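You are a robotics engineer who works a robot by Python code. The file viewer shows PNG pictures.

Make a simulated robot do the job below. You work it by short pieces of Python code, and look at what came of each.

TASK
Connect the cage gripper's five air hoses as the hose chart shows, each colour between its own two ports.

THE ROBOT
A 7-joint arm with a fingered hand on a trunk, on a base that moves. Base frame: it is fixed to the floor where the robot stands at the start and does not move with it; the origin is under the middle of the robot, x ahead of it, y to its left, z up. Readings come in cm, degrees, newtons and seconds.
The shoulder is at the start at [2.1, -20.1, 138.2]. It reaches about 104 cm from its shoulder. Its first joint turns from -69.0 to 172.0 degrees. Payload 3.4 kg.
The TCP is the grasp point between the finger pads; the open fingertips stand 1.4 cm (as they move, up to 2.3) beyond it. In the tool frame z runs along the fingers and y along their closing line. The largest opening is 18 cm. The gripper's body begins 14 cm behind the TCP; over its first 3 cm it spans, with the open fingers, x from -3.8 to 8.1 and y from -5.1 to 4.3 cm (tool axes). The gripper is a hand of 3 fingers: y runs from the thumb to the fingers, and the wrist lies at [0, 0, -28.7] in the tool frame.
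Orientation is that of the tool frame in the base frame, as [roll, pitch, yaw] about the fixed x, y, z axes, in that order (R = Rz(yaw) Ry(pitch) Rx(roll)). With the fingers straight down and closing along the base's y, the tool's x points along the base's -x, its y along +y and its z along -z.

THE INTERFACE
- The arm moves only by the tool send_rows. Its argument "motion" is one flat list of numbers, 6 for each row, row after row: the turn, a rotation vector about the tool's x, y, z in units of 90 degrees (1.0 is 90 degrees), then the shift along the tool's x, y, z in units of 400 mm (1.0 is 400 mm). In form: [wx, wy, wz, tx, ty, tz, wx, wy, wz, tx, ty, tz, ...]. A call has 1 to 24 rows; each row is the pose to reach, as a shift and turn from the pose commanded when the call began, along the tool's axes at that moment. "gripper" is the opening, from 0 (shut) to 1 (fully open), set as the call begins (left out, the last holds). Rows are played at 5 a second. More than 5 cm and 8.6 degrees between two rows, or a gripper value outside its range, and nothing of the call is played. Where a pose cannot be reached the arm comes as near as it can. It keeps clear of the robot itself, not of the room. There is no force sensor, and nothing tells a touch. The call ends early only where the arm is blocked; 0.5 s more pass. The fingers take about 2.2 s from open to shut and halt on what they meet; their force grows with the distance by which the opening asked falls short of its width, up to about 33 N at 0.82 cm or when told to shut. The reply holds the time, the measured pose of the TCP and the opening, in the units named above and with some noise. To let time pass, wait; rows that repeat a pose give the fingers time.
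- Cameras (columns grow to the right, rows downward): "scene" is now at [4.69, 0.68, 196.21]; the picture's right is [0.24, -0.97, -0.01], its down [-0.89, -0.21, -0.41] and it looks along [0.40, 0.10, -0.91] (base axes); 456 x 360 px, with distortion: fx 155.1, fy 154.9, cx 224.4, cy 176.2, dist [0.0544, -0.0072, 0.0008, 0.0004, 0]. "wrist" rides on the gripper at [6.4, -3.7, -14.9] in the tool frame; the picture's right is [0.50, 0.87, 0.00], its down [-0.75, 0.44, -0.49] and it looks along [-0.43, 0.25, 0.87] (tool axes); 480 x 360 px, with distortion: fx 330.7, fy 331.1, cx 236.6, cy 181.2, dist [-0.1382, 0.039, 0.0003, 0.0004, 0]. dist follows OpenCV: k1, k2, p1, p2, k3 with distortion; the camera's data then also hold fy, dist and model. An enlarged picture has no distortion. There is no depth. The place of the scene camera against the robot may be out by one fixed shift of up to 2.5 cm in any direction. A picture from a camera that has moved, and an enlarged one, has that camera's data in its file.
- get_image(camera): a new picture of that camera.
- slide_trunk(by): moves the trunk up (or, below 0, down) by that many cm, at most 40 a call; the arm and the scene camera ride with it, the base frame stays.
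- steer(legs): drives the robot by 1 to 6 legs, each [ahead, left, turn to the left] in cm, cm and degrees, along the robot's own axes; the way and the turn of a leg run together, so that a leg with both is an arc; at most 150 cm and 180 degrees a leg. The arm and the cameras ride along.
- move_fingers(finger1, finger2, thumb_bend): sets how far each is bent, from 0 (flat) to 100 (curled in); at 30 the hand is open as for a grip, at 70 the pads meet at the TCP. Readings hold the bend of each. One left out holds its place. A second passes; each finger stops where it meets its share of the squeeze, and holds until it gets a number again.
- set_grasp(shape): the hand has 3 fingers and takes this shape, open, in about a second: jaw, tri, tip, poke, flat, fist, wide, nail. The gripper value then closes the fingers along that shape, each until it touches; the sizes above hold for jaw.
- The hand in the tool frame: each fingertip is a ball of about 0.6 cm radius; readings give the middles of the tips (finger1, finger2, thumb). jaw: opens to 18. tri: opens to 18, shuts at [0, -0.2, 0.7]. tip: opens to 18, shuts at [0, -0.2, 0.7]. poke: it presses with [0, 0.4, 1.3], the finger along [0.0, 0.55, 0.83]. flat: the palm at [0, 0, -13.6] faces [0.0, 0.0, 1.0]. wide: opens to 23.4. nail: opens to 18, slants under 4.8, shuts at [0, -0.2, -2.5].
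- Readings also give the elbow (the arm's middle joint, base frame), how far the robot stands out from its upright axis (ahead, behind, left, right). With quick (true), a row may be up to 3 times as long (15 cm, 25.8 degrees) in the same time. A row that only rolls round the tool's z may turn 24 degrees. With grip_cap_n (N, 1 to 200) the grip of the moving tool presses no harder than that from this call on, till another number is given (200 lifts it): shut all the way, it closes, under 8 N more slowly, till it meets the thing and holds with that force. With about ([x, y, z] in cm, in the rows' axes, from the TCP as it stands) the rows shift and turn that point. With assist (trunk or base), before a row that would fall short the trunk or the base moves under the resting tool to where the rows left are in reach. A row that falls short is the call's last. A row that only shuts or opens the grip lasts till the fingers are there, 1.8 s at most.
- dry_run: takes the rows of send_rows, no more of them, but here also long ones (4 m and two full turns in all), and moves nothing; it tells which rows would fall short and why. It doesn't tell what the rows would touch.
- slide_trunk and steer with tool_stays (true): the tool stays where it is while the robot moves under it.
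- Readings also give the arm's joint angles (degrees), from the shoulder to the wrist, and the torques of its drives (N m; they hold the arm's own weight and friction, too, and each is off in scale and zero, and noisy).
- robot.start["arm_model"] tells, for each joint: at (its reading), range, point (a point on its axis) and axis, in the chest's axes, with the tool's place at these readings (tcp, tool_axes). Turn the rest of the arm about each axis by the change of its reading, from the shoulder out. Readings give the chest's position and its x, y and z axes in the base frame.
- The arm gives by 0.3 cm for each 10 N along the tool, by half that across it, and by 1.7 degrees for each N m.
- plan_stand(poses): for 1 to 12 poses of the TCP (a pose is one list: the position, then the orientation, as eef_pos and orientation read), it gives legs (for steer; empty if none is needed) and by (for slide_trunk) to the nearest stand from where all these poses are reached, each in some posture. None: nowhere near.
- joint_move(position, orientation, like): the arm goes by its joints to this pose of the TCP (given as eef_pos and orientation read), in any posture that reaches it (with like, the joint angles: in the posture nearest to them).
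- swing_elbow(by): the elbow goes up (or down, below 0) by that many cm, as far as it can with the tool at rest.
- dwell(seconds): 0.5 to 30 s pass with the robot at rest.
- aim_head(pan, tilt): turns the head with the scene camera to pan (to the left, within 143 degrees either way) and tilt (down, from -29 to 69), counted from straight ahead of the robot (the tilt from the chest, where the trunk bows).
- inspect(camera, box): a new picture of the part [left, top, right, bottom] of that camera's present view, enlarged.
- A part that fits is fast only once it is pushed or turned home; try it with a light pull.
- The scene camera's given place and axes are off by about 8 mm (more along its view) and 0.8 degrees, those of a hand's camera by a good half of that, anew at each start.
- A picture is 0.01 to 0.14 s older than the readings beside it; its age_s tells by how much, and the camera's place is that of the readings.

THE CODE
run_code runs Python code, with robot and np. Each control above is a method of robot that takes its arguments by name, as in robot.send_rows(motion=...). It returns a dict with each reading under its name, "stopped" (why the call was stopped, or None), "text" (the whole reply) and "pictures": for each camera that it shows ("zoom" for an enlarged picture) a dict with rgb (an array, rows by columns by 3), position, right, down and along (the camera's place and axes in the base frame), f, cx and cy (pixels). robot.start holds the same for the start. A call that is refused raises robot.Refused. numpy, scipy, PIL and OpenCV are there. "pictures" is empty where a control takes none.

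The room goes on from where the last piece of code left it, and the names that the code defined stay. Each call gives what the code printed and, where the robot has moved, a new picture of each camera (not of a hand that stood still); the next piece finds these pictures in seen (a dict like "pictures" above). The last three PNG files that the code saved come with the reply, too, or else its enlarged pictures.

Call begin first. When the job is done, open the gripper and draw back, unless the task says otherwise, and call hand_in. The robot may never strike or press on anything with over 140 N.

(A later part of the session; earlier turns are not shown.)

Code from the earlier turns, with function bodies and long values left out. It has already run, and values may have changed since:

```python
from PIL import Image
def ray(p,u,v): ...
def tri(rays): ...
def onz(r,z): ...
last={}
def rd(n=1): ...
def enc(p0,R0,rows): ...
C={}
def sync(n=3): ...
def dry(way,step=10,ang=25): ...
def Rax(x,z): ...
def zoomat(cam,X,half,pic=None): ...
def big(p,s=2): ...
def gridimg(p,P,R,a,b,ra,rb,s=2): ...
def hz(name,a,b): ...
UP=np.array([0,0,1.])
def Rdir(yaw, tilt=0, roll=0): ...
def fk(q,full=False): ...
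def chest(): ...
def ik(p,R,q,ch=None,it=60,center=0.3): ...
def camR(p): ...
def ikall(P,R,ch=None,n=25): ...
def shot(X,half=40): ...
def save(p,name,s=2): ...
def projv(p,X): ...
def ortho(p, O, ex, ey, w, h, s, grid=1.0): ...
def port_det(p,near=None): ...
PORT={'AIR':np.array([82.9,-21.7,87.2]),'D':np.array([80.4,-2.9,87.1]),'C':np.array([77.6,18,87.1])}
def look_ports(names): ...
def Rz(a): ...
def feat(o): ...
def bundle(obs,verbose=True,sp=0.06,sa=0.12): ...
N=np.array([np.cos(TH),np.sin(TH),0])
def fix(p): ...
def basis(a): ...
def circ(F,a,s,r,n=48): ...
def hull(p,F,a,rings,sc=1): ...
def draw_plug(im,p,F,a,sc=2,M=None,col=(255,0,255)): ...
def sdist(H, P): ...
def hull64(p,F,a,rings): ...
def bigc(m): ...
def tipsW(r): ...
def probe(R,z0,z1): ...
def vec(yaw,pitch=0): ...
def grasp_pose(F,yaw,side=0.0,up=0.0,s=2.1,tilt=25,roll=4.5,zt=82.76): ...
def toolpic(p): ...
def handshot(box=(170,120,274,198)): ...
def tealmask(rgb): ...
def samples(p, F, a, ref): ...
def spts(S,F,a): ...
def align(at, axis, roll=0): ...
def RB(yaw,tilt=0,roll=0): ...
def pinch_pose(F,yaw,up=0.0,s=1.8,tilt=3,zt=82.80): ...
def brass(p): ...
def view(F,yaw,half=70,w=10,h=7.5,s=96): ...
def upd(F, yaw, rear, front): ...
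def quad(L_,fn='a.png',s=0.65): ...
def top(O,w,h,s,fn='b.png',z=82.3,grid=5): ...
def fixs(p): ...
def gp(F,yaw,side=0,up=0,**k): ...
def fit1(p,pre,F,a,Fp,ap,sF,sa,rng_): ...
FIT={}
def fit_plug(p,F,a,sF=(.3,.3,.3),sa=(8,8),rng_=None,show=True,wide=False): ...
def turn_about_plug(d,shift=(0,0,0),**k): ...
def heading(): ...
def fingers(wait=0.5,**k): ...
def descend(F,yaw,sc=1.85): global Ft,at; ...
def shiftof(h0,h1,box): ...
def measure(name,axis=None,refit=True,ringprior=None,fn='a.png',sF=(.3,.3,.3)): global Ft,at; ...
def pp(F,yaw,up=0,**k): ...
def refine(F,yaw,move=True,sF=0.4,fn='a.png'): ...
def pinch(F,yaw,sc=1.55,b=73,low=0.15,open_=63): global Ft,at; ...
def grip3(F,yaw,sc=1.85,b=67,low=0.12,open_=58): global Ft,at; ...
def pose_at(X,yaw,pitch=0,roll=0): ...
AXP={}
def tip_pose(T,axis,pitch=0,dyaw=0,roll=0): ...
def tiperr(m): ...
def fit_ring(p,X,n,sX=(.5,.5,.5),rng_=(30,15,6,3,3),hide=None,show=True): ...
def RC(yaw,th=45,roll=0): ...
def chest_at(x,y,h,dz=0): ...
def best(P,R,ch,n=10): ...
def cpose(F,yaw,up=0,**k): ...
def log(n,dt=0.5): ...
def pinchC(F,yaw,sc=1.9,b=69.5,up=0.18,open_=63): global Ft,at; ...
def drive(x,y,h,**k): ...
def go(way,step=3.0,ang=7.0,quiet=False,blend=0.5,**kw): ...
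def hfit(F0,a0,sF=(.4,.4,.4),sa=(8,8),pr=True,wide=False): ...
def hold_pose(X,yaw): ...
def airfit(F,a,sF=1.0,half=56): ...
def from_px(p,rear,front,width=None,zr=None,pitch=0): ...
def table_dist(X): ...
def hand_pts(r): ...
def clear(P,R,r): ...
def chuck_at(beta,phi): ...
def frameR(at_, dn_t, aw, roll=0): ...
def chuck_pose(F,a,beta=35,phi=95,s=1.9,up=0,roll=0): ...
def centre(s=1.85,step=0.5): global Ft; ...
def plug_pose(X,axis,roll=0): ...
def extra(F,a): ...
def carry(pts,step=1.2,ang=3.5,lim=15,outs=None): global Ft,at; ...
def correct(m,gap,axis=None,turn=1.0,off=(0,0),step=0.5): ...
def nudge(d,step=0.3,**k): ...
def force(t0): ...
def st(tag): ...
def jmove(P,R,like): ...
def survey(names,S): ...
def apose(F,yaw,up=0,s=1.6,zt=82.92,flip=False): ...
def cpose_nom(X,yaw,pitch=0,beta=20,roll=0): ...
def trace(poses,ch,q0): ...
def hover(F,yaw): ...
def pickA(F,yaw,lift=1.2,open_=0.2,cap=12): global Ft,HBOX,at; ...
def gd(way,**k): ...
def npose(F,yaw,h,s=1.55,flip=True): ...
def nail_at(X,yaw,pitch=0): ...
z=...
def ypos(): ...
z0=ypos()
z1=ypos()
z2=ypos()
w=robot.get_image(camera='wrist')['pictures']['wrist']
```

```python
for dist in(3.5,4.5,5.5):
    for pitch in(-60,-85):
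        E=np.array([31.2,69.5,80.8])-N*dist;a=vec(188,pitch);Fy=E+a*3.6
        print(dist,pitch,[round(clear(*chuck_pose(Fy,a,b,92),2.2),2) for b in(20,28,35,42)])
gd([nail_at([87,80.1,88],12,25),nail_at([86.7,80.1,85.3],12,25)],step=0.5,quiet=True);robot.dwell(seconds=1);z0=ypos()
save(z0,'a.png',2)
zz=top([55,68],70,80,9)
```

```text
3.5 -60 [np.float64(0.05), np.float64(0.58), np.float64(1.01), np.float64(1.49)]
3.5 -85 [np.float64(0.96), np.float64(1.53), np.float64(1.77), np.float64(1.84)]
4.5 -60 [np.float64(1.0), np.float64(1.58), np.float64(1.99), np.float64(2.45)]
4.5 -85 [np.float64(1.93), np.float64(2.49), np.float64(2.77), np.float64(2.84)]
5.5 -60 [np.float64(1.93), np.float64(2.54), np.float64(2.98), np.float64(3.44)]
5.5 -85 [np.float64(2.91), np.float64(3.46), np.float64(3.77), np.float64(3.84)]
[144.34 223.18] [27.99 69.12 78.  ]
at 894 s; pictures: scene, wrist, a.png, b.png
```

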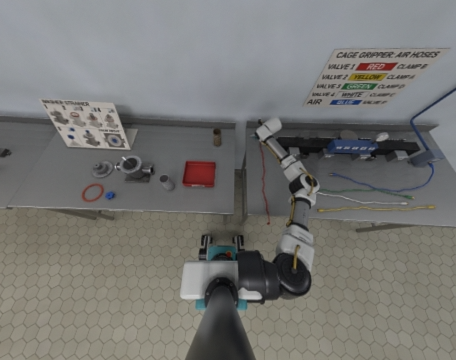

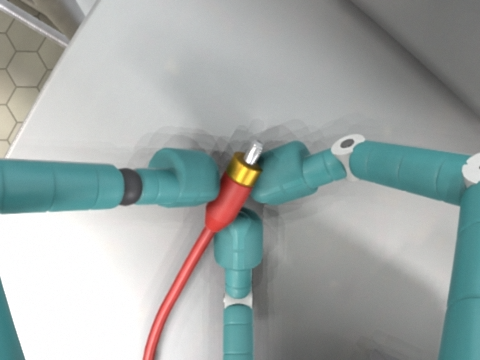

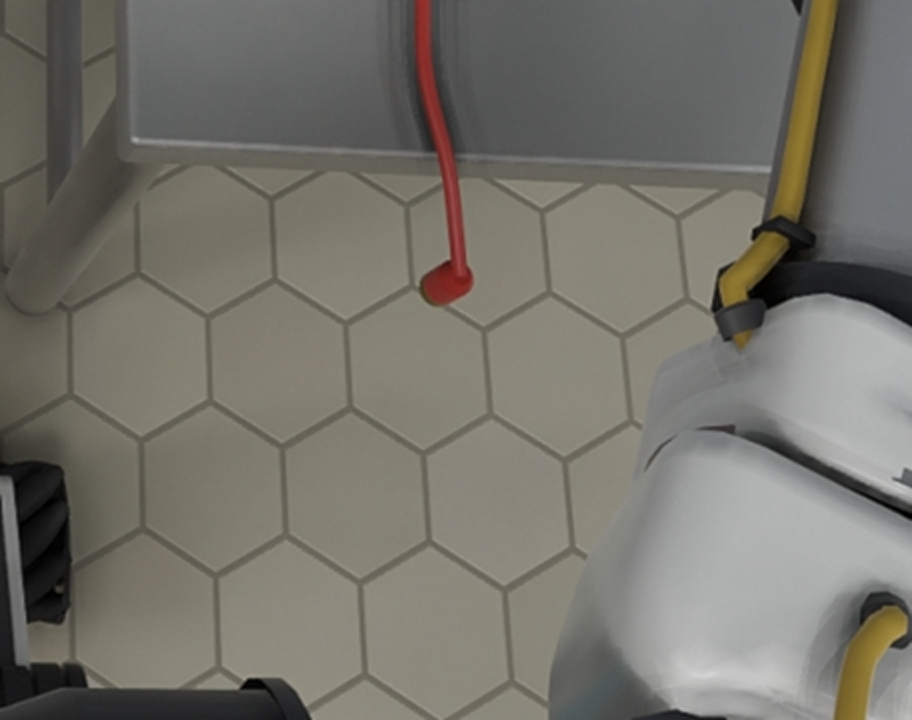

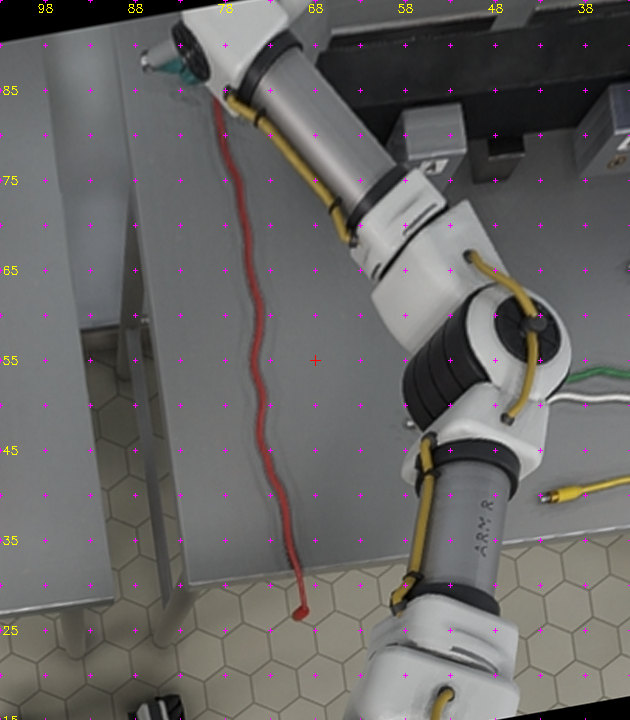

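```python
gd([nail_at([86.9,80.1,84.0],12,14)],step=0.4,ang=3);print(tipsW(last)[:,2])
robot.send_rows(motion=[0]*6,gripper=0.2);robot.dwell(seconds=1.5);z0=ypos()
w0=robot.get_image(camera='wrist')['pictures']['wrist']
gd((C['p']+[-2,0,8],C['R']),step=1,quiet=True);robot.dwell(seconds=3);z1=ypos()
w=robot.get_image(camera='wrist')['pictures']['wrist']
quad([big(z0),big(z1),big(w0),big(w)])
```

```text
at [85.96, 79.24, 81.14] err [ 0.08 -0.09  0.06] [0.05 0.22 0.02] w 1.72 q [83.6, 18.0, -73.0, 38.5, 68.4, -76.0, 107.5]
[83.87 83.25 83.63]
[146.46 221.26] [27.82 69.26 78.  ]
[145.77 220.86] [27.85 69.25 78.  ]
at 905 s; pictures: scene, wrist, a.png
```

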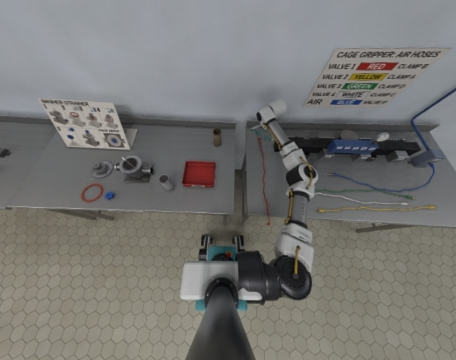

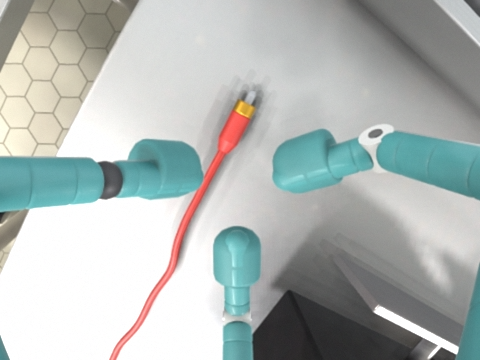

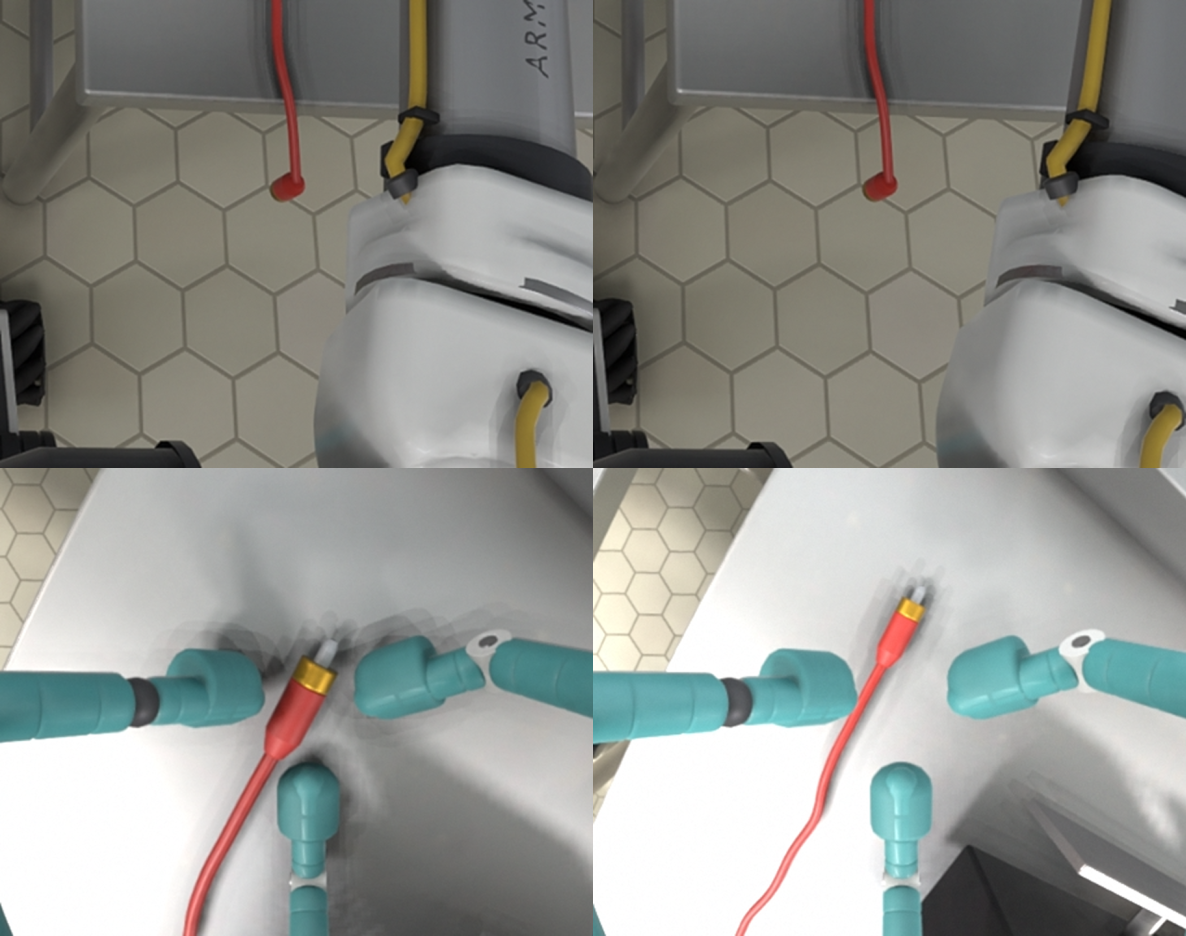

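```python
Fy=np.array([26.8,69.6,77.5]);ay=vec(188,-86)
g0=chuck_pose(Fy,ay,28,92)
path=[(g0[0]+UP*10,g0[1]),g0,cpose_nom([28,66,88],200,-70),cpose_nom([34,56,94],260,-55),cpose_nom([46,44,94],320,-30),cpose_nom([60,36,90],368,-10),cpose_nom(PORT['B'],368.2,0)]
for bx,by in[(-14,44),(-14,55),(-20,55),(-10,50),(-20,65)]:
    ch=chest_at(bx,by,10,-5)
    for q0,_,_ in best(*path[0],ch):
        print(bx,by,trace(path,ch,q0))
```

```text
-14 44 (18, [[92, 0, -106, 118, 63, -88, 122], [74, 1, -107, 112, 46, -92, 117], [93, 8, -98, 107, 90, -82, 87], [105, 9, -103, 98, 106, -92, 14], [108, 16, -120, 117, 73, -95, -32], [59, 55, -91, 116, -3, -62, -89], [51, 41, -78, 84, -18, -44, -87]])
-14 44 (-72, [[100, -4, -105, 98, -107, 79, -75], [88, -5, -108, 94, -119, 78, -74], [94, 6, -100, 84, -86, 81, -115], [96, 9, -96, 76, -84, 101, -172], [120, 6, -132, 95, -93, 78, -172], [133, -6, -147, 124, -164, 50, -172], [119, -2, -147, 97, -164, 46, -172]])
-14 55 (-78, [[104, 10, -109, 116, -109, 77, -71], [90, 9, -112, 111, -123, 78, -69], [95, 22, -101, 100, -88, 80, -114], [98, 25, -98, 91, -85, 100, -172], [130, 13, -145, 107, -95, 66, -172], [139, 15, -147, 130, -164, 43, -172], [118, 14, -147, 100, -164, 46, -172]])
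-20 55 (-87, [[100, 15, -106, 109, -111, 77, -82], [89, 14, -109, 105, -122, 75, -80], [94, 22, -100, 91, -87, 81, -124], [98, 23, -98, 80, -86, 100, -172], [126, 15, -144, 97, -95, 66, -172], [138, 16, -147, 120, -164, 33, -172], [113, 14, -147, 84, -164, 36, -172]])
-20 55 (15, [[89, 20, -104, 129, 56, -89, 112], [71, 20, -104, 121, 40, -90, 107], [92, 24, -97, 113, 88, -83, 77], [105, 23, -106, 102, 102, -92, 4], [101, 35, -115, 118, 59, -97, -46], [57, 64, -85, 106, 1, -44, -94], [51, 45, -73, 71, -19, -26, -85]])
-10 50 (-71, [[103, 0, -107, 111, -107, 80, -66], [90, -1, -111, 107, -120, 80, -64], [96, 14, -101, 99, -87, 79, -107], [98, 18, -98, 92, -82, 98, -172], [127, 9, -137, 109, -94, 73, -172], [134, 3, -147, 133, -164, 55, -172], [120, 5, -147, 107, -164, 53, -172]])
-10 50 (10, [[94, 5, -108, 132, 62, -91, 130], [73, 7, -111, 125, 43, -96, 123], [94, 16, -99, 122, 88, -81, 94], [107, 18, -104, 114, 106, -89, 20], [110, 25, -122, 130, 70, -96, -27], [53, 66, -88, 123, -7, -59, -88], [46, 50, -75, 93, -21, -43, -84]])
-20 65 (-117, [[98, 32, -104, 121, -115, 79, -86], [86, 30, -108, 117, -128, 76, -84], [93, 37, -99, 101, -89, 82, -128], [100, 37, -101, 89, -88, 98, -172], [132, 25, -147, 102, -96, 59, -172], [167, 37, -147, 134, -164, 8, -172], [109, 26, -147, 82, -164, 35, -172]])
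-20 65 (4, [[84, 36, -103, 140, 51, -91, 106], [64, 36, -100, 132, 33, -91, 100], [91, 39, -96, 123, 86, -85, 72], [106, 37, -107, 112, 99, -93, 0], [94, 51, -109, 123, 49, -98, -57], [53, 73, -81, 102, 0, -31, -93], [47, 51, -66, 66, -25, -14, -81]])
at 905 s; pictures: none, as the robot has not moved
```

```python
gd((np.array([72,77,102.]),Rdir(50+180,0)))
r=robot.set_grasp(shape='jaw');robot.send_rows(motion=[0]*6,gripper=0.25)
drive(-28,86,10)
r=robot.slide_trunk(by=7,tool_stays=True);last.update(r);sync(1);print(r['chest position'])
gd((g0[0]+np.array([3,0,18]),g0[1]))
drive(-15,46,10,tool_stays=True);print(last['joint angles'])
gd((g0[0]+np.array([-1,0,8]),g0[1]))
```

```text
at [71.87, 77.06, 102.07] err [-0.13  0.06  0.07] [-0.06 -0.08 -0.1 ] w 3.61 q [101.0, 34.0, -75.7, 71.6, 88.4, -107.7, 88.1]
base [-27.88, 86.1, 10.3] None tcp [47.35, 72.8, 102.0]
[-26.0, 85.84, 123.64]
at [29.56, 69.43, 98.21] err [-0.07 -0.15  0.13] [ 0.33 -0.06  0.17] w 4.49 q [81.1, 69.1, -80.3, 137.8, 63.9, -84.3, 69.0]
base [-14.74, 45.69, 10.3] None tcp [29.6, 69.15, 98.35]
[86.4, 4.9, -87.6, 119.2, 63.3, -104.3, 110.4]
at [25.68, 69.69, 88.11] err [0.05 0.11 0.03] [ 0.29  0.14 -0.03] w 4.49 q [82.0, 2.3, -101.1, 119.3, 54.5, -97.6, 118.4]
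at 931 s; pictures: scene, wrist
```

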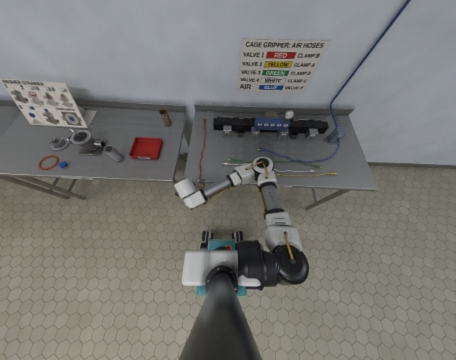

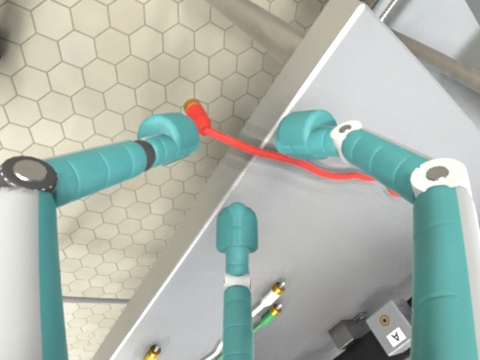

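```python
robot.dwell(seconds=0.5)
v1=fix(robot.inspect(camera='wrist',box=[157,83,237,143])['pictures']['zoom'])
gd((C['p']+np.array([-5,0,-3]),C['R']),quiet=True);robot.dwell(seconds=0.5)
v2=fix(shot([26.5,69.8,80],45))
Image.fromarray(np.hstack([big(v1)[:716],big(v2)[:716]])).save('a.png')
```

```text
at 933 s; pictures: scene, wrist, a.png
```

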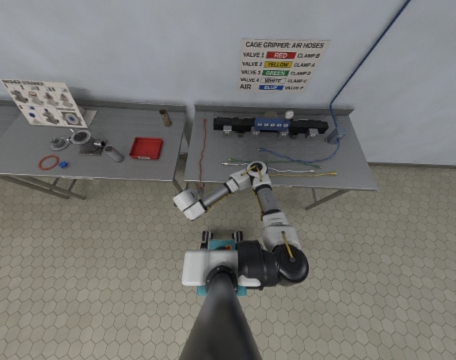

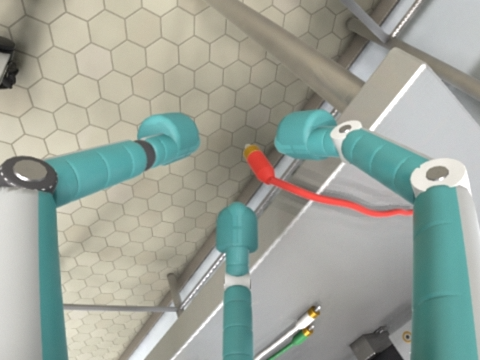

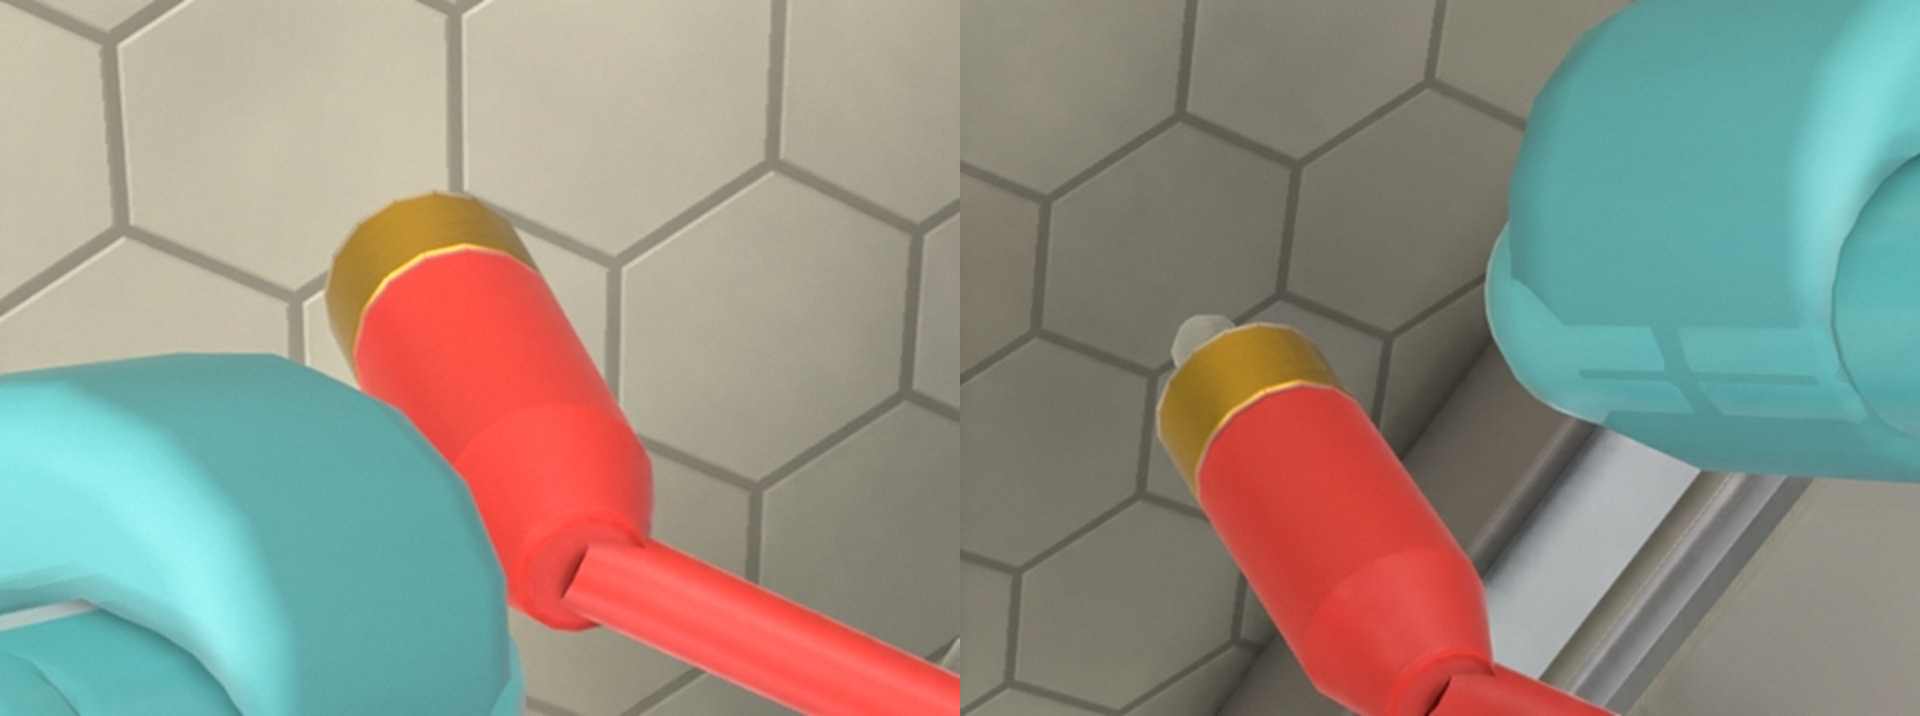

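```python
A,e1=tri([ray(v1,585/2,572/2),ray(v2,488/2,700/2)]);B,e2=tri([ray(v1,420/2,282/2),ray(v2,283/2,398/2)])
print(A,e1,B,e2,np.linalg.norm(B-A));a=(B-A)/np.linalg.norm(B-A)
AXP.clear()
F1,a1,o1=fit_plug(v1,B,a,sF=(.3,)*3,sa=(8,8),wide=True);print(F1,a1)
F,a,o2,v=airfit(B,a,0.4)
quad([o1,o2]);print(a)
```

```text
[27.05 68.65 81.3 ] [0.025344827079890213, 0.025344827079878833] [26.94 68.67 77.83] [0.027955480103439102, 0.0279554801034382] 3.471597172721028
fit: n 146 inl 141 score 182 sd [0.04 0.02 0.07] [0.13 0.26]
[27.23 68.52 77.45] [ 0. -0. -1.]
fit: n 200 inl 188 score 229 sd [0.05 0.02 0.05] [0.15 0.29]
F [27.07 68.63 77.76] head [-18.56 -87.55]
[ 0.04 -0.01 -1.  ]
at 934 s; pictures: scene, wrist, a.png
```

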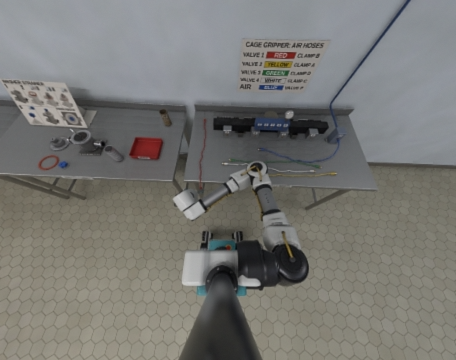

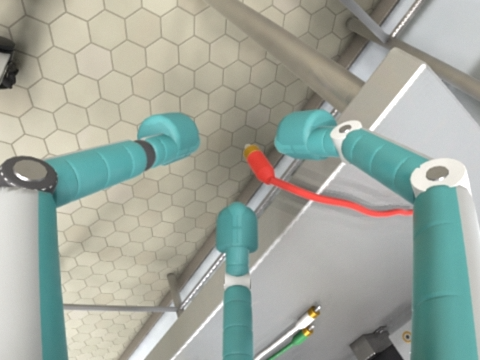

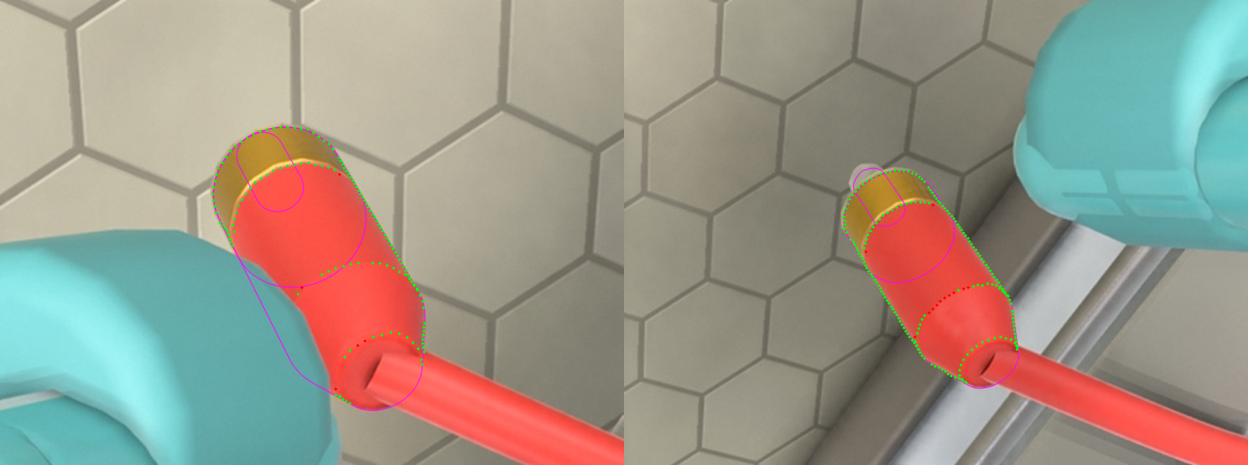

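```python
def chuck2(F,a,side,beta=20,s=1.85,back=0,phi=92):
    at_=chuck_at(beta,phi);dn=np.array([np.cos(np.radians(phi)),np.sin(np.radians(phi)),0])
    f=lambda a,d:(lambda e:np.column_stack([a,e,np.cross(a,e)]))((d-a*(a@d))/np.linalg.norm(d-a*(a@d)))
    a=np.array(a,float)/np.linalg.norm(a);R=f(a,np.array(side,float))@f(at_,dn).T
    return np.array(F)-a*(s+back)-R@np.array([0,0,0.75]),R
F=np.array([27.05,68.64,77.75]);a=-UP;side=vec(12)
print([round(clear(*chuck2(F,a,side,back=b),2.4),2) for b in(0,1,2,3,5)])
gd(chuck2(F,a,side,back=5),gripper=0.22,step=1)
gd(chuck2(F,a,side,back=2.2),step=0.6,quiet=True);robot.dwell(seconds=0.5)
HBOX=[184,110,304,200]
Ft,at,o1=hfit(C['R'].T@(F-C['p']),C['R'].T@a,wide=True)
print('F',C['p']+C['R']@Ft)
d=centre();print(d);robot.dwell(seconds=0.5)
Ft,at,o2=hfit(Ft,at,wide=True)
quad([o1,o2])
```

```text
[np.float64(1.67), np.float64(1.82), np.float64(1.97), np.float64(2.16), np.float64(3.27)]
at [26.86, 68.49, 85.39] err [ 0.06 -0.1   0.09] [-0.04  0.08 -0.18] w 4.11 q [80.7, 6.1, -101.8, 118.2, 55.1, -92.1, 111.0]
  score 233 Ft [-0.12 -1.32  4.76] at [-0.   -0.32  0.95] head [-25.93 -88.66] | s [4.69 4.65 3.5 ] left [ 2.63 -1.79 -0.48] up [ 0.53  1.67 -2.45] tips [ 2.32  1.28  0.7  -2.24  1.32  0.74  0.01 -2.54  0.64]
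F [27.25 68.41 77.62]
[-0.12 -0.72  2.26]
  score 235 Ft [-0.04 -0.69  2.42] at [-0.01 -0.32  0.95] head [-25.5  -88.42] | s [2.27 2.22 1.09] left [ 2.6  -1.82 -0.51] up [ 0.71  1.85 -2.27] tips [ 2.32  1.28  0.7  -2.24  1.32  0.74  0.01 -2.54  0.64]
at 940 s; pictures: scene, wrist, a.png
```

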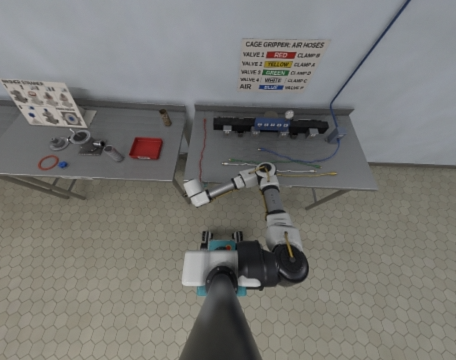

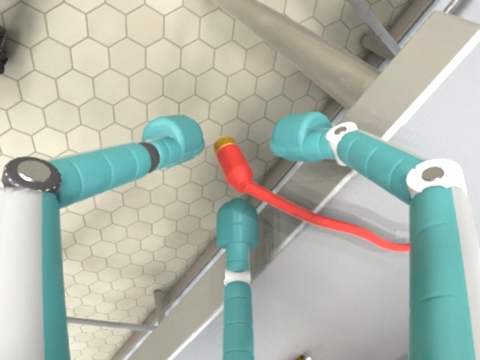

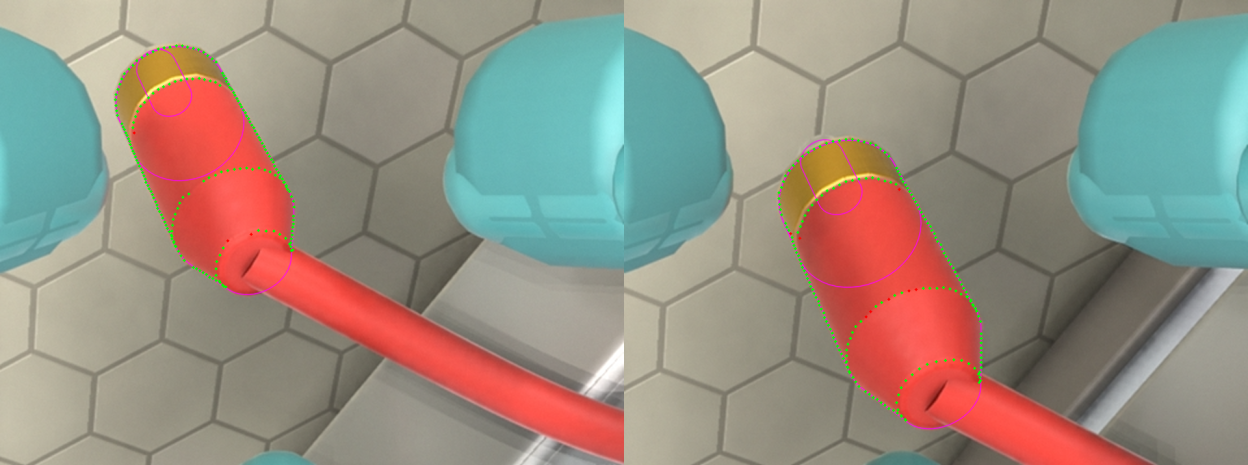

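```python
d=centre();print(d)
robot.send_rows(motion=[0]*6,gripper=0.14);robot.dwell(seconds=0.5);log(1)
Ft,at,o1=hfit(Ft,at,wide=True)
robot.send_rows(motion=[0]*6,gripper=0,grip_cap_n=12);log(6)
AXP.update(on=1)
Ft,at,o2=hfit(Ft,at,wide=True)
quad([o1,o2])
```

```text
[-0.03 -0.09 -0.08]
   t 943.1 [64.0, 64.0, 64.0] [[1.62, 1.0, 0.65], [-1.7, 0.93, 0.71], [-0.01, -1.87, 0.76]]
  score 210 Ft [ 0.04 -0.58  2.49] at [-0.   -0.32  0.95] head [-20.34 -88.57] | s [2.25 2.16 1.22] left [ 1.75 -1.49 -0.47] up [ 0.51  1.25 -1.71] tips [ 1.62  1.    0.65 -1.7   0.93  0.71 -0.01 -1.87  0.76]
   t 944.9 [68.0, 68.0, 68.0] [[1.02, 0.62, 0.67], [-0.96, 0.43, 0.72], [-0.07, -1.05, 0.66]]
   t 946.9 [68.0, 68.0, 68.0] [[1.02, 0.62, 0.67], [-0.89, 0.54, 0.71], [-0.07, -1.05, 0.66]]
  score 58 Ft [-0.05 -0.53  2.5 ] at [-0.03 -0.31  0.95] head [-40.71 -86.88] | s [2.13 2.   1.59] left [ 1.1  -0.77 -0.32] up [ 0.27  0.67 -1.02] tips [ 1.02  0.62  0.67 -0.89  0.54  0.71 -0.07 -1.05  0.66]
at 947 s; pictures: scene, wrist, a.png
```

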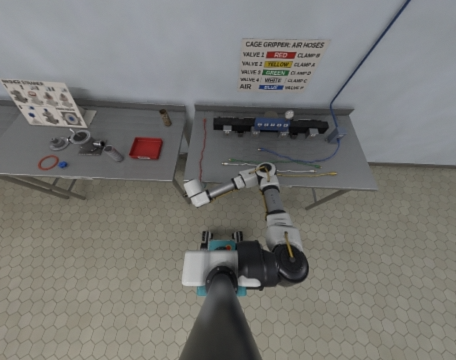

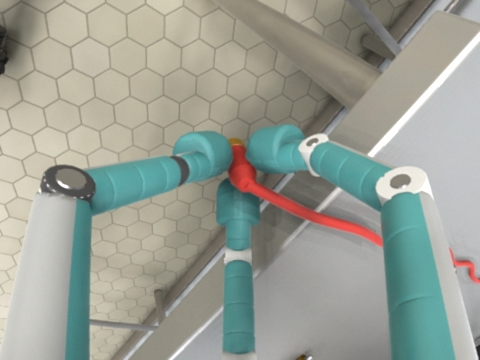

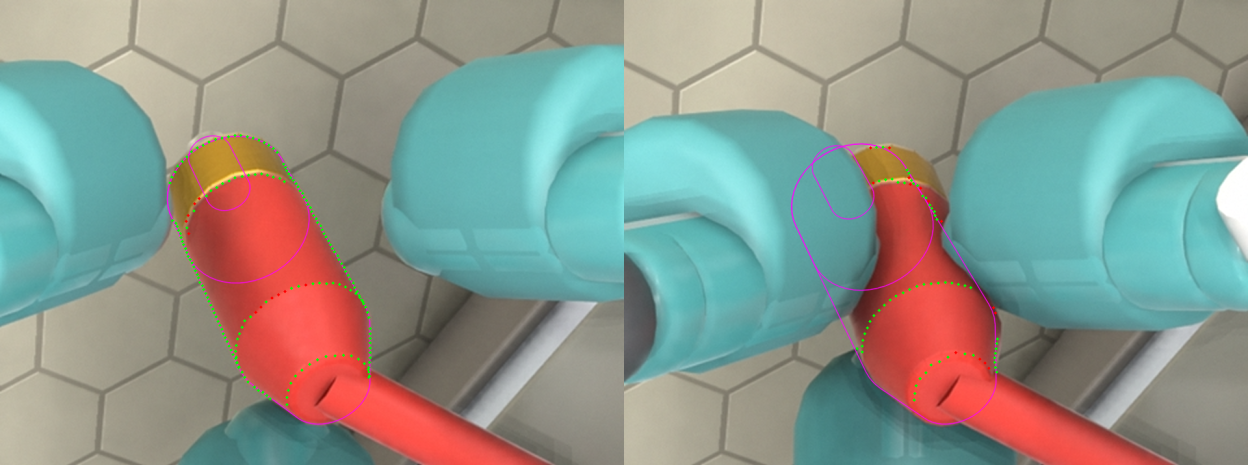

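```python
def mfit(show=True):
    hp=toolpic(handshot(HBOX));res=[]
    for by in(-0.05,-0.15,-0.25,-0.35):
        for bx in(-0.08,0.08):
            a0=np.array([bx,by,1.]);a0/=np.linalg.norm(a0);F0=np.array([0,0,0.75])+a0*1.85
            try: F1,a1,o=fit_plug(hp,F0,a0,sF=(.4,.4,.4),sa=(8,8),show=False)
            except Exception as e: continue
            res.append((FIT['score'],F1,a1,o))
    res.sort(key=lambda r:-r[0])
    if show:
        for r in res: print(round(r[0]),r[1],r[2])
    FIT['score']=res[0][0];return res[0][1:]
Ft,at,o=mfit();Image.fromarray(o).save('a.png')
```

```text
105 [ 0.07 -0.24  2.51] [-0.   -0.2   0.98]
105 [ 0.07 -0.24  2.51] [-0.01 -0.2   0.98]
105 [ 0.07 -0.24  2.51] [-0.01 -0.2   0.98]
104 [ 0.07 -0.24  2.5 ] [-0.01 -0.2   0.98]
104 [ 0.07 -0.24  2.5 ] [-0.01 -0.2   0.98]
103 [ 0.07 -0.24  2.5 ] [-0.01 -0.2   0.98]
61 [ 0.1  -0.54  2.48] [ 0.01 -0.31  0.95]
57 [ 0.03 -0.55  2.46] [-0.02 -0.31  0.95]
at 947 s; pictures: a.png
```

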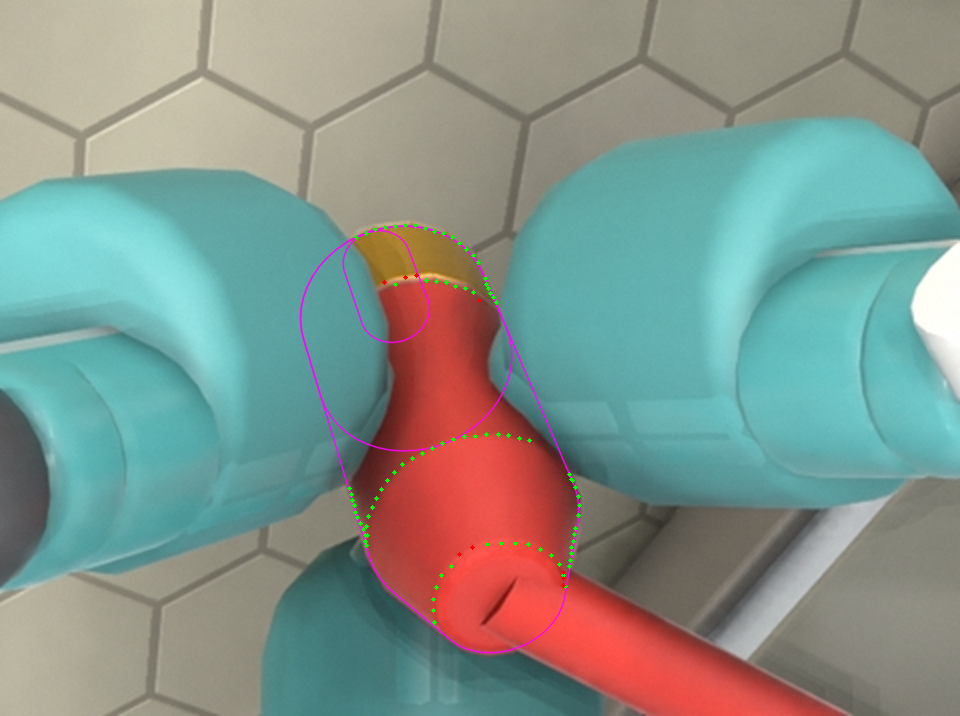

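```python
outs=[]
def chk(lim=12):
    global Ft,at
    last.update(robot.dwell(seconds=0.5))
    F1,a1,o=hfit(Ft,at,wide=True);outs.append(o)
    if FIT['score']<60: 
        quad(outs[-4:]);raise RuntimeError('plug fit lost')
    da=np.degrees(np.arccos(min(1,a1@at)));Ft,at=F1,a1
    if da>lim: quad(outs[-4:]);raise RuntimeError('turned in hand')
gd((C['p']+np.array([-1,0,5]),C['R']),step=0.8,quiet=True);chk()
gd((C['p']+np.array([-1,0,7]),C['R']),step=1,quiet=True);chk()
r=robot.steer(legs=[[-14,-3,0]]);last.update(r);sync(1);print(r['robot x, y, heading'],r['eef_pos']);chk()
quad(outs)
zz=top([50,60],70,80,9)
```

```text
score 116 Ft [ 0.07 -0.22  2.49] at [ 0.   -0.2   0.98] head [  9.27 -81.9 ] | s [1.95 1.9  1.75] left [ 1.04 -0.83 -0.35] up [ 0.2  0.6 -1. ] tips [ 1.02  0.62  0.67 -0.89  0.54  0.71 -0.03 -0.9   0.56]
  score 112 Ft [ 0.1  -0.24  2.41] at [-0.   -0.19  0.98] head [  7.24 -81.  ] | s [1.88 1.81 1.62] left [ 1.01 -0.82 -0.36] up [ 0.28  0.57 -0.98] tips [ 1.02  0.62  0.67 -0.83  0.44  0.7   0.   -0.96  0.62]
[-28.37, 40.01, 10.3] [11.59, 62.68, 92.34]
  score 109 Ft [ 0.11 -0.23  2.4 ] at [-0.01 -0.19  0.98] head [  5.04 -80.78] | s [1.86 1.89 1.61] left [ 1.   -0.8  -0.37] up [ 0.28  0.67 -0.99] tips [ 1.02  0.62  0.67 -0.82  0.57  0.62  0.   -0.96  0.62]
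at 956 s; pictures: scene, wrist, a.png, b.png
```

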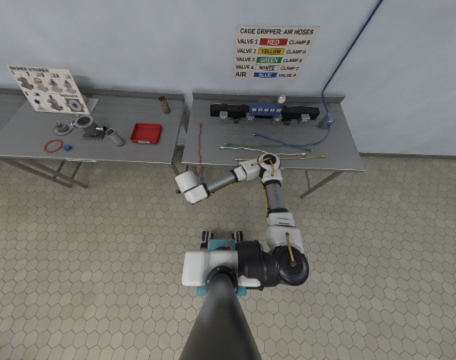

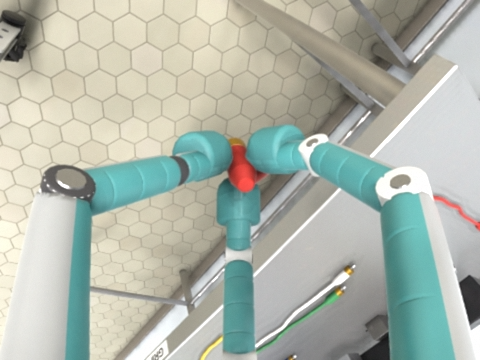

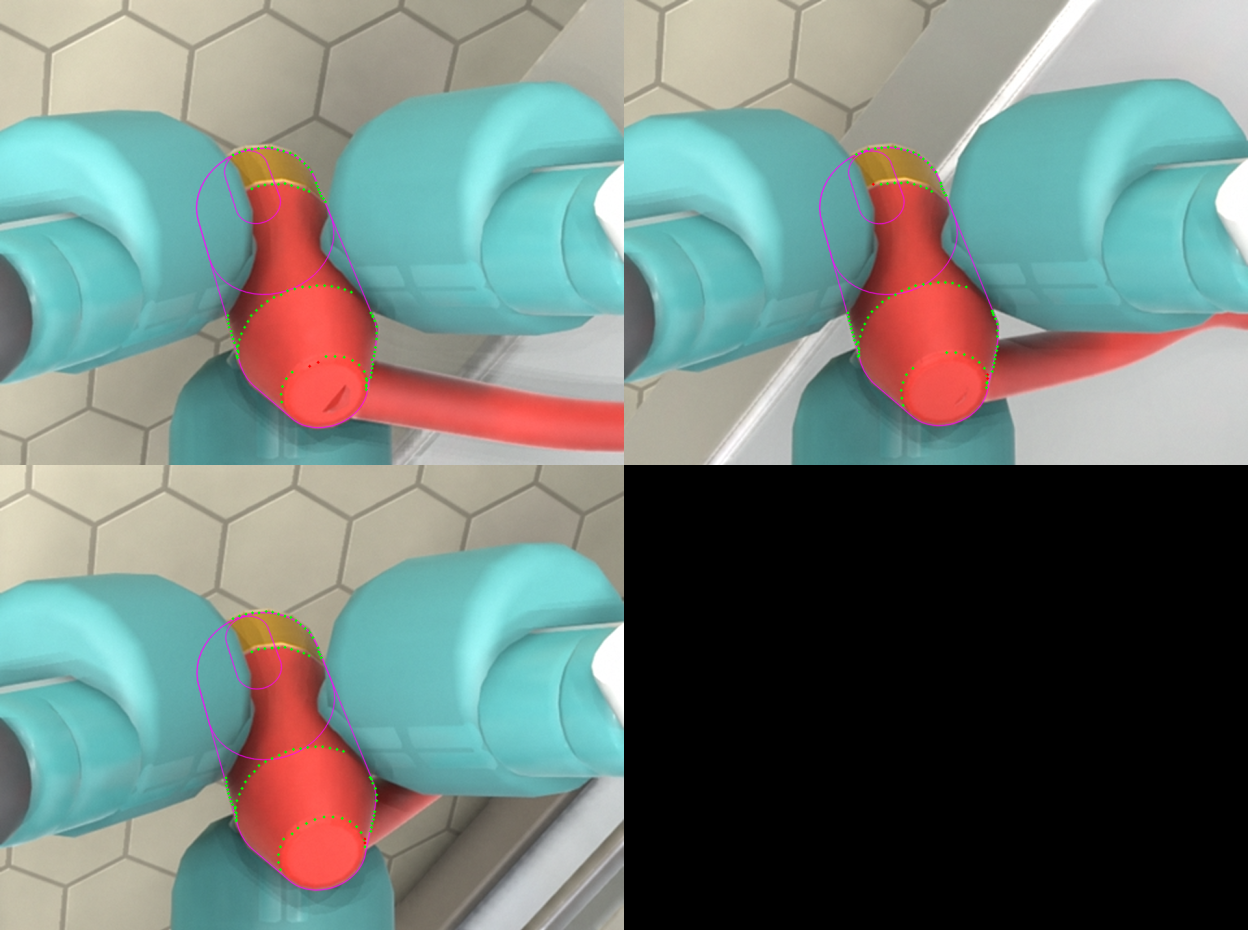

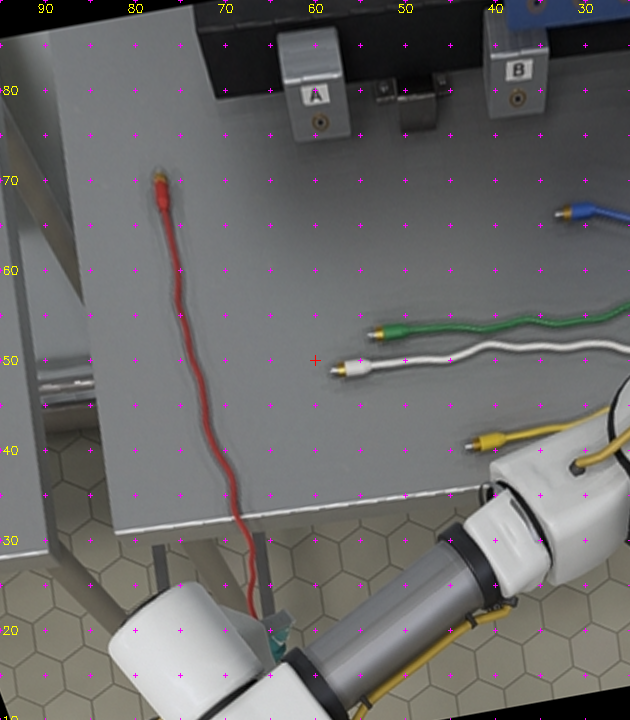

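```python
def hp(X,yaw,pitch=0,roll=0): return pose_at(np.array(X,float),yaw,pitch,roll)
w1=[hp([15,60,94],205,-75),hp([24,54,99],250,-58),hp([32,48,102],285,-45)]
print(trace([(C['p'],C['R'])]+w1,chest(),last['joint angles']))
outs=[]
gd(w1,step=1.5,ang=5);chk()
drive(-13,44,10,tool_stays=True);chk()
w2=[hp([44,42,102],325,-28),hp([56,37,97],355,-12)]
print(trace([(C['p'],C['R'])]+w2+[hp(PORT['B'],8.2)],chest(),last['joint angles']))
gd(w2,step=1.5,ang=5);chk()
quad(outs)
zz=top([55,55],70,60,11)
```

```text
(11, [[97, 5, -103, 124, 69, -86, 117], [102, 11, -96, 105, 102, -84, 79], [108, 0, -104, 77, 114, -101, 13], [113, -2, -114, 78, 104, -104, -23]])
at [31.85, 49.41, 103.85] err [ 0.13 -0.11 -0.  ] [ 0.1   0.01 -0.19] w 1.12 q [113.8, -3.4, -114.7, 77.6, 105.0, -103.0, -22.4]
  score 124 Ft [ 0.1  -0.17  2.5 ] at [ 0.02 -0.15  0.99] head [-76.93 -47.19] | s [2.05 1.96 1.74] left [-0.91  0.97  0.1 ] up [-0.41 -0.39  1.06] tips [ 0.97  0.57  0.53 -0.91  0.49  0.64  0.   -0.96  0.62]
base [-12.7, 44.64, 10.3] None tcp [32.19, 49.31, 103.82]
  score 123 Ft [ 0.1  -0.17  2.51] at [ 0.02 -0.15  0.99] head [-77.53 -47.4 ] | s [2.05 1.97 1.73] left [-0.92  0.96  0.14] up [-0.41 -0.41  1.04] tips [ 0.97  0.57  0.53 -0.91  0.49  0.64 -0.03 -0.95  0.65]
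(8, [[123, 5, -111, 111, 116, -98, 0], [124, 12, -127, 132, 74, -98, -20], [68, 50, -101, 127, -10, -91, -75], [47, 42, -77, 79, -45, -43, -64]])
at [53.71, 37.1, 97.73] err [ 0.11 -0.16  0.01] [-0.03 -0.16  0.16] w 1.11 q [107.6, 37.0, -145.3, 130.0, 4.6, -90.5, -43.7]
  score 121 Ft [ 0.1  -0.09  2.5 ] at [ 0.01 -0.11  0.99] head [ -4.21 -14.2 ] | s [2.02 1.9  1.75] left [-0.89  0.88  0.11] up [-0.45 -0.41  1.06] tips [ 0.97  0.57  0.53 -0.79  0.53  0.67 -0.03 -0.95  0.65]
at 973 s; pictures: scene, wrist, a.png, b.png
```

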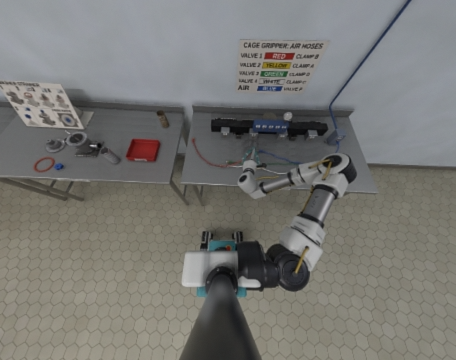

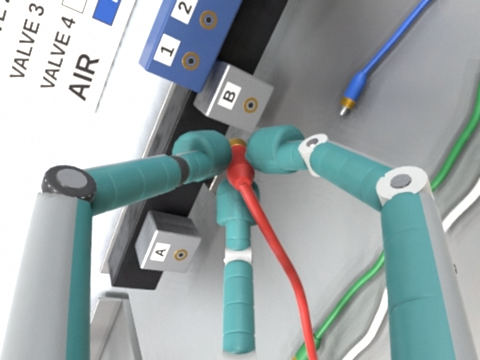

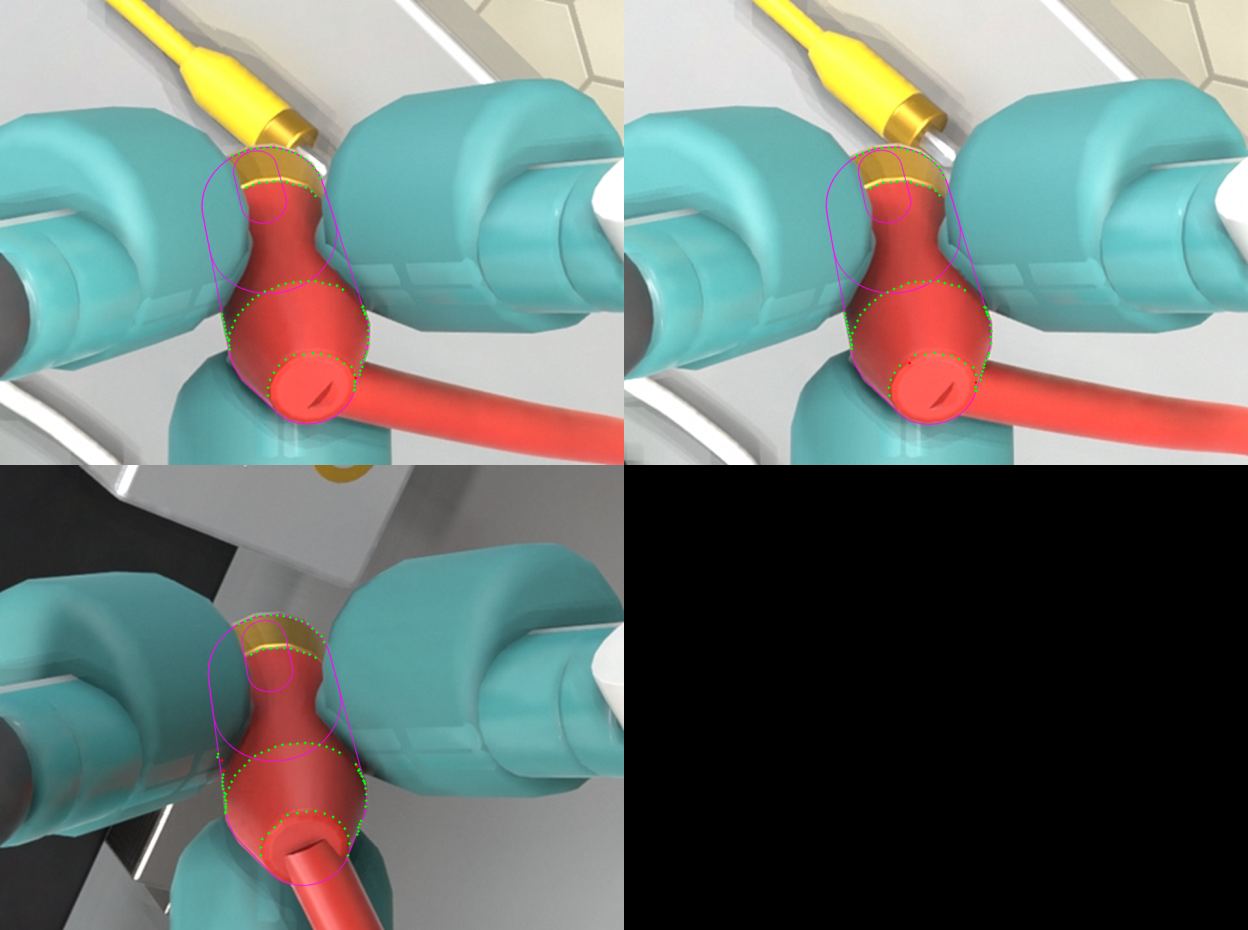

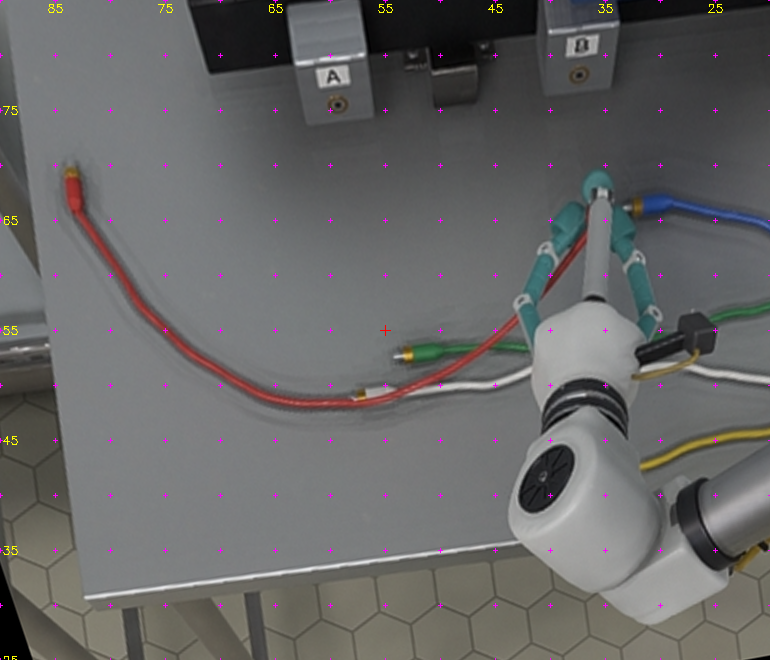

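```python
w3=[hp([62,36.3,92],5,-8),hp(PORT['B']-N*7+UP*0.8,8.2,-6)]
print([clear(*w,1.2) for w in w3])
gd(w3,step=1,ang=3);print(last['elbow'])
m=measure('B')
zz=top([55,55],70,60,11)
```

```text
[np.float64(8.08239813523657), np.float64(4.267170497753324)]
at [63.9, 36.48, 88.73] err [ 0.06 -0.05 -0.07] [ 0.26  0.26 -0.11] w 1.12 q [79.9, 46.7, -125.6, 99.8, -27.8, -63.8, -49.3]
[25.58, 4.03, 114.61]
fit: n 100 inl 93 score 114 sd [0.02 0.01 0.05] [0.22 0.16]
  plug moved in hand [ 0.03 -0.04 -0.16] [-1.09 -0.92 -0.11] tips [[1.09, 0.58, 0.71], [-0.79, 0.53, 0.67], [-0.01, -0.93, 0.58]]
ring: n 144 inl 144 med 0.26 sd [0.01 0.01 0.04]
  port - collar (ahead,left,up): ring [ 6.92 -0.13 -1.03]  by map [ 6.89 -0.12 -0.92]  plug dir (left,up) deg [ 0.96 -5.27]  port seen at [73.25 37.79 87.46]
at 977 s; pictures: scene, wrist, a.png, b.png
```

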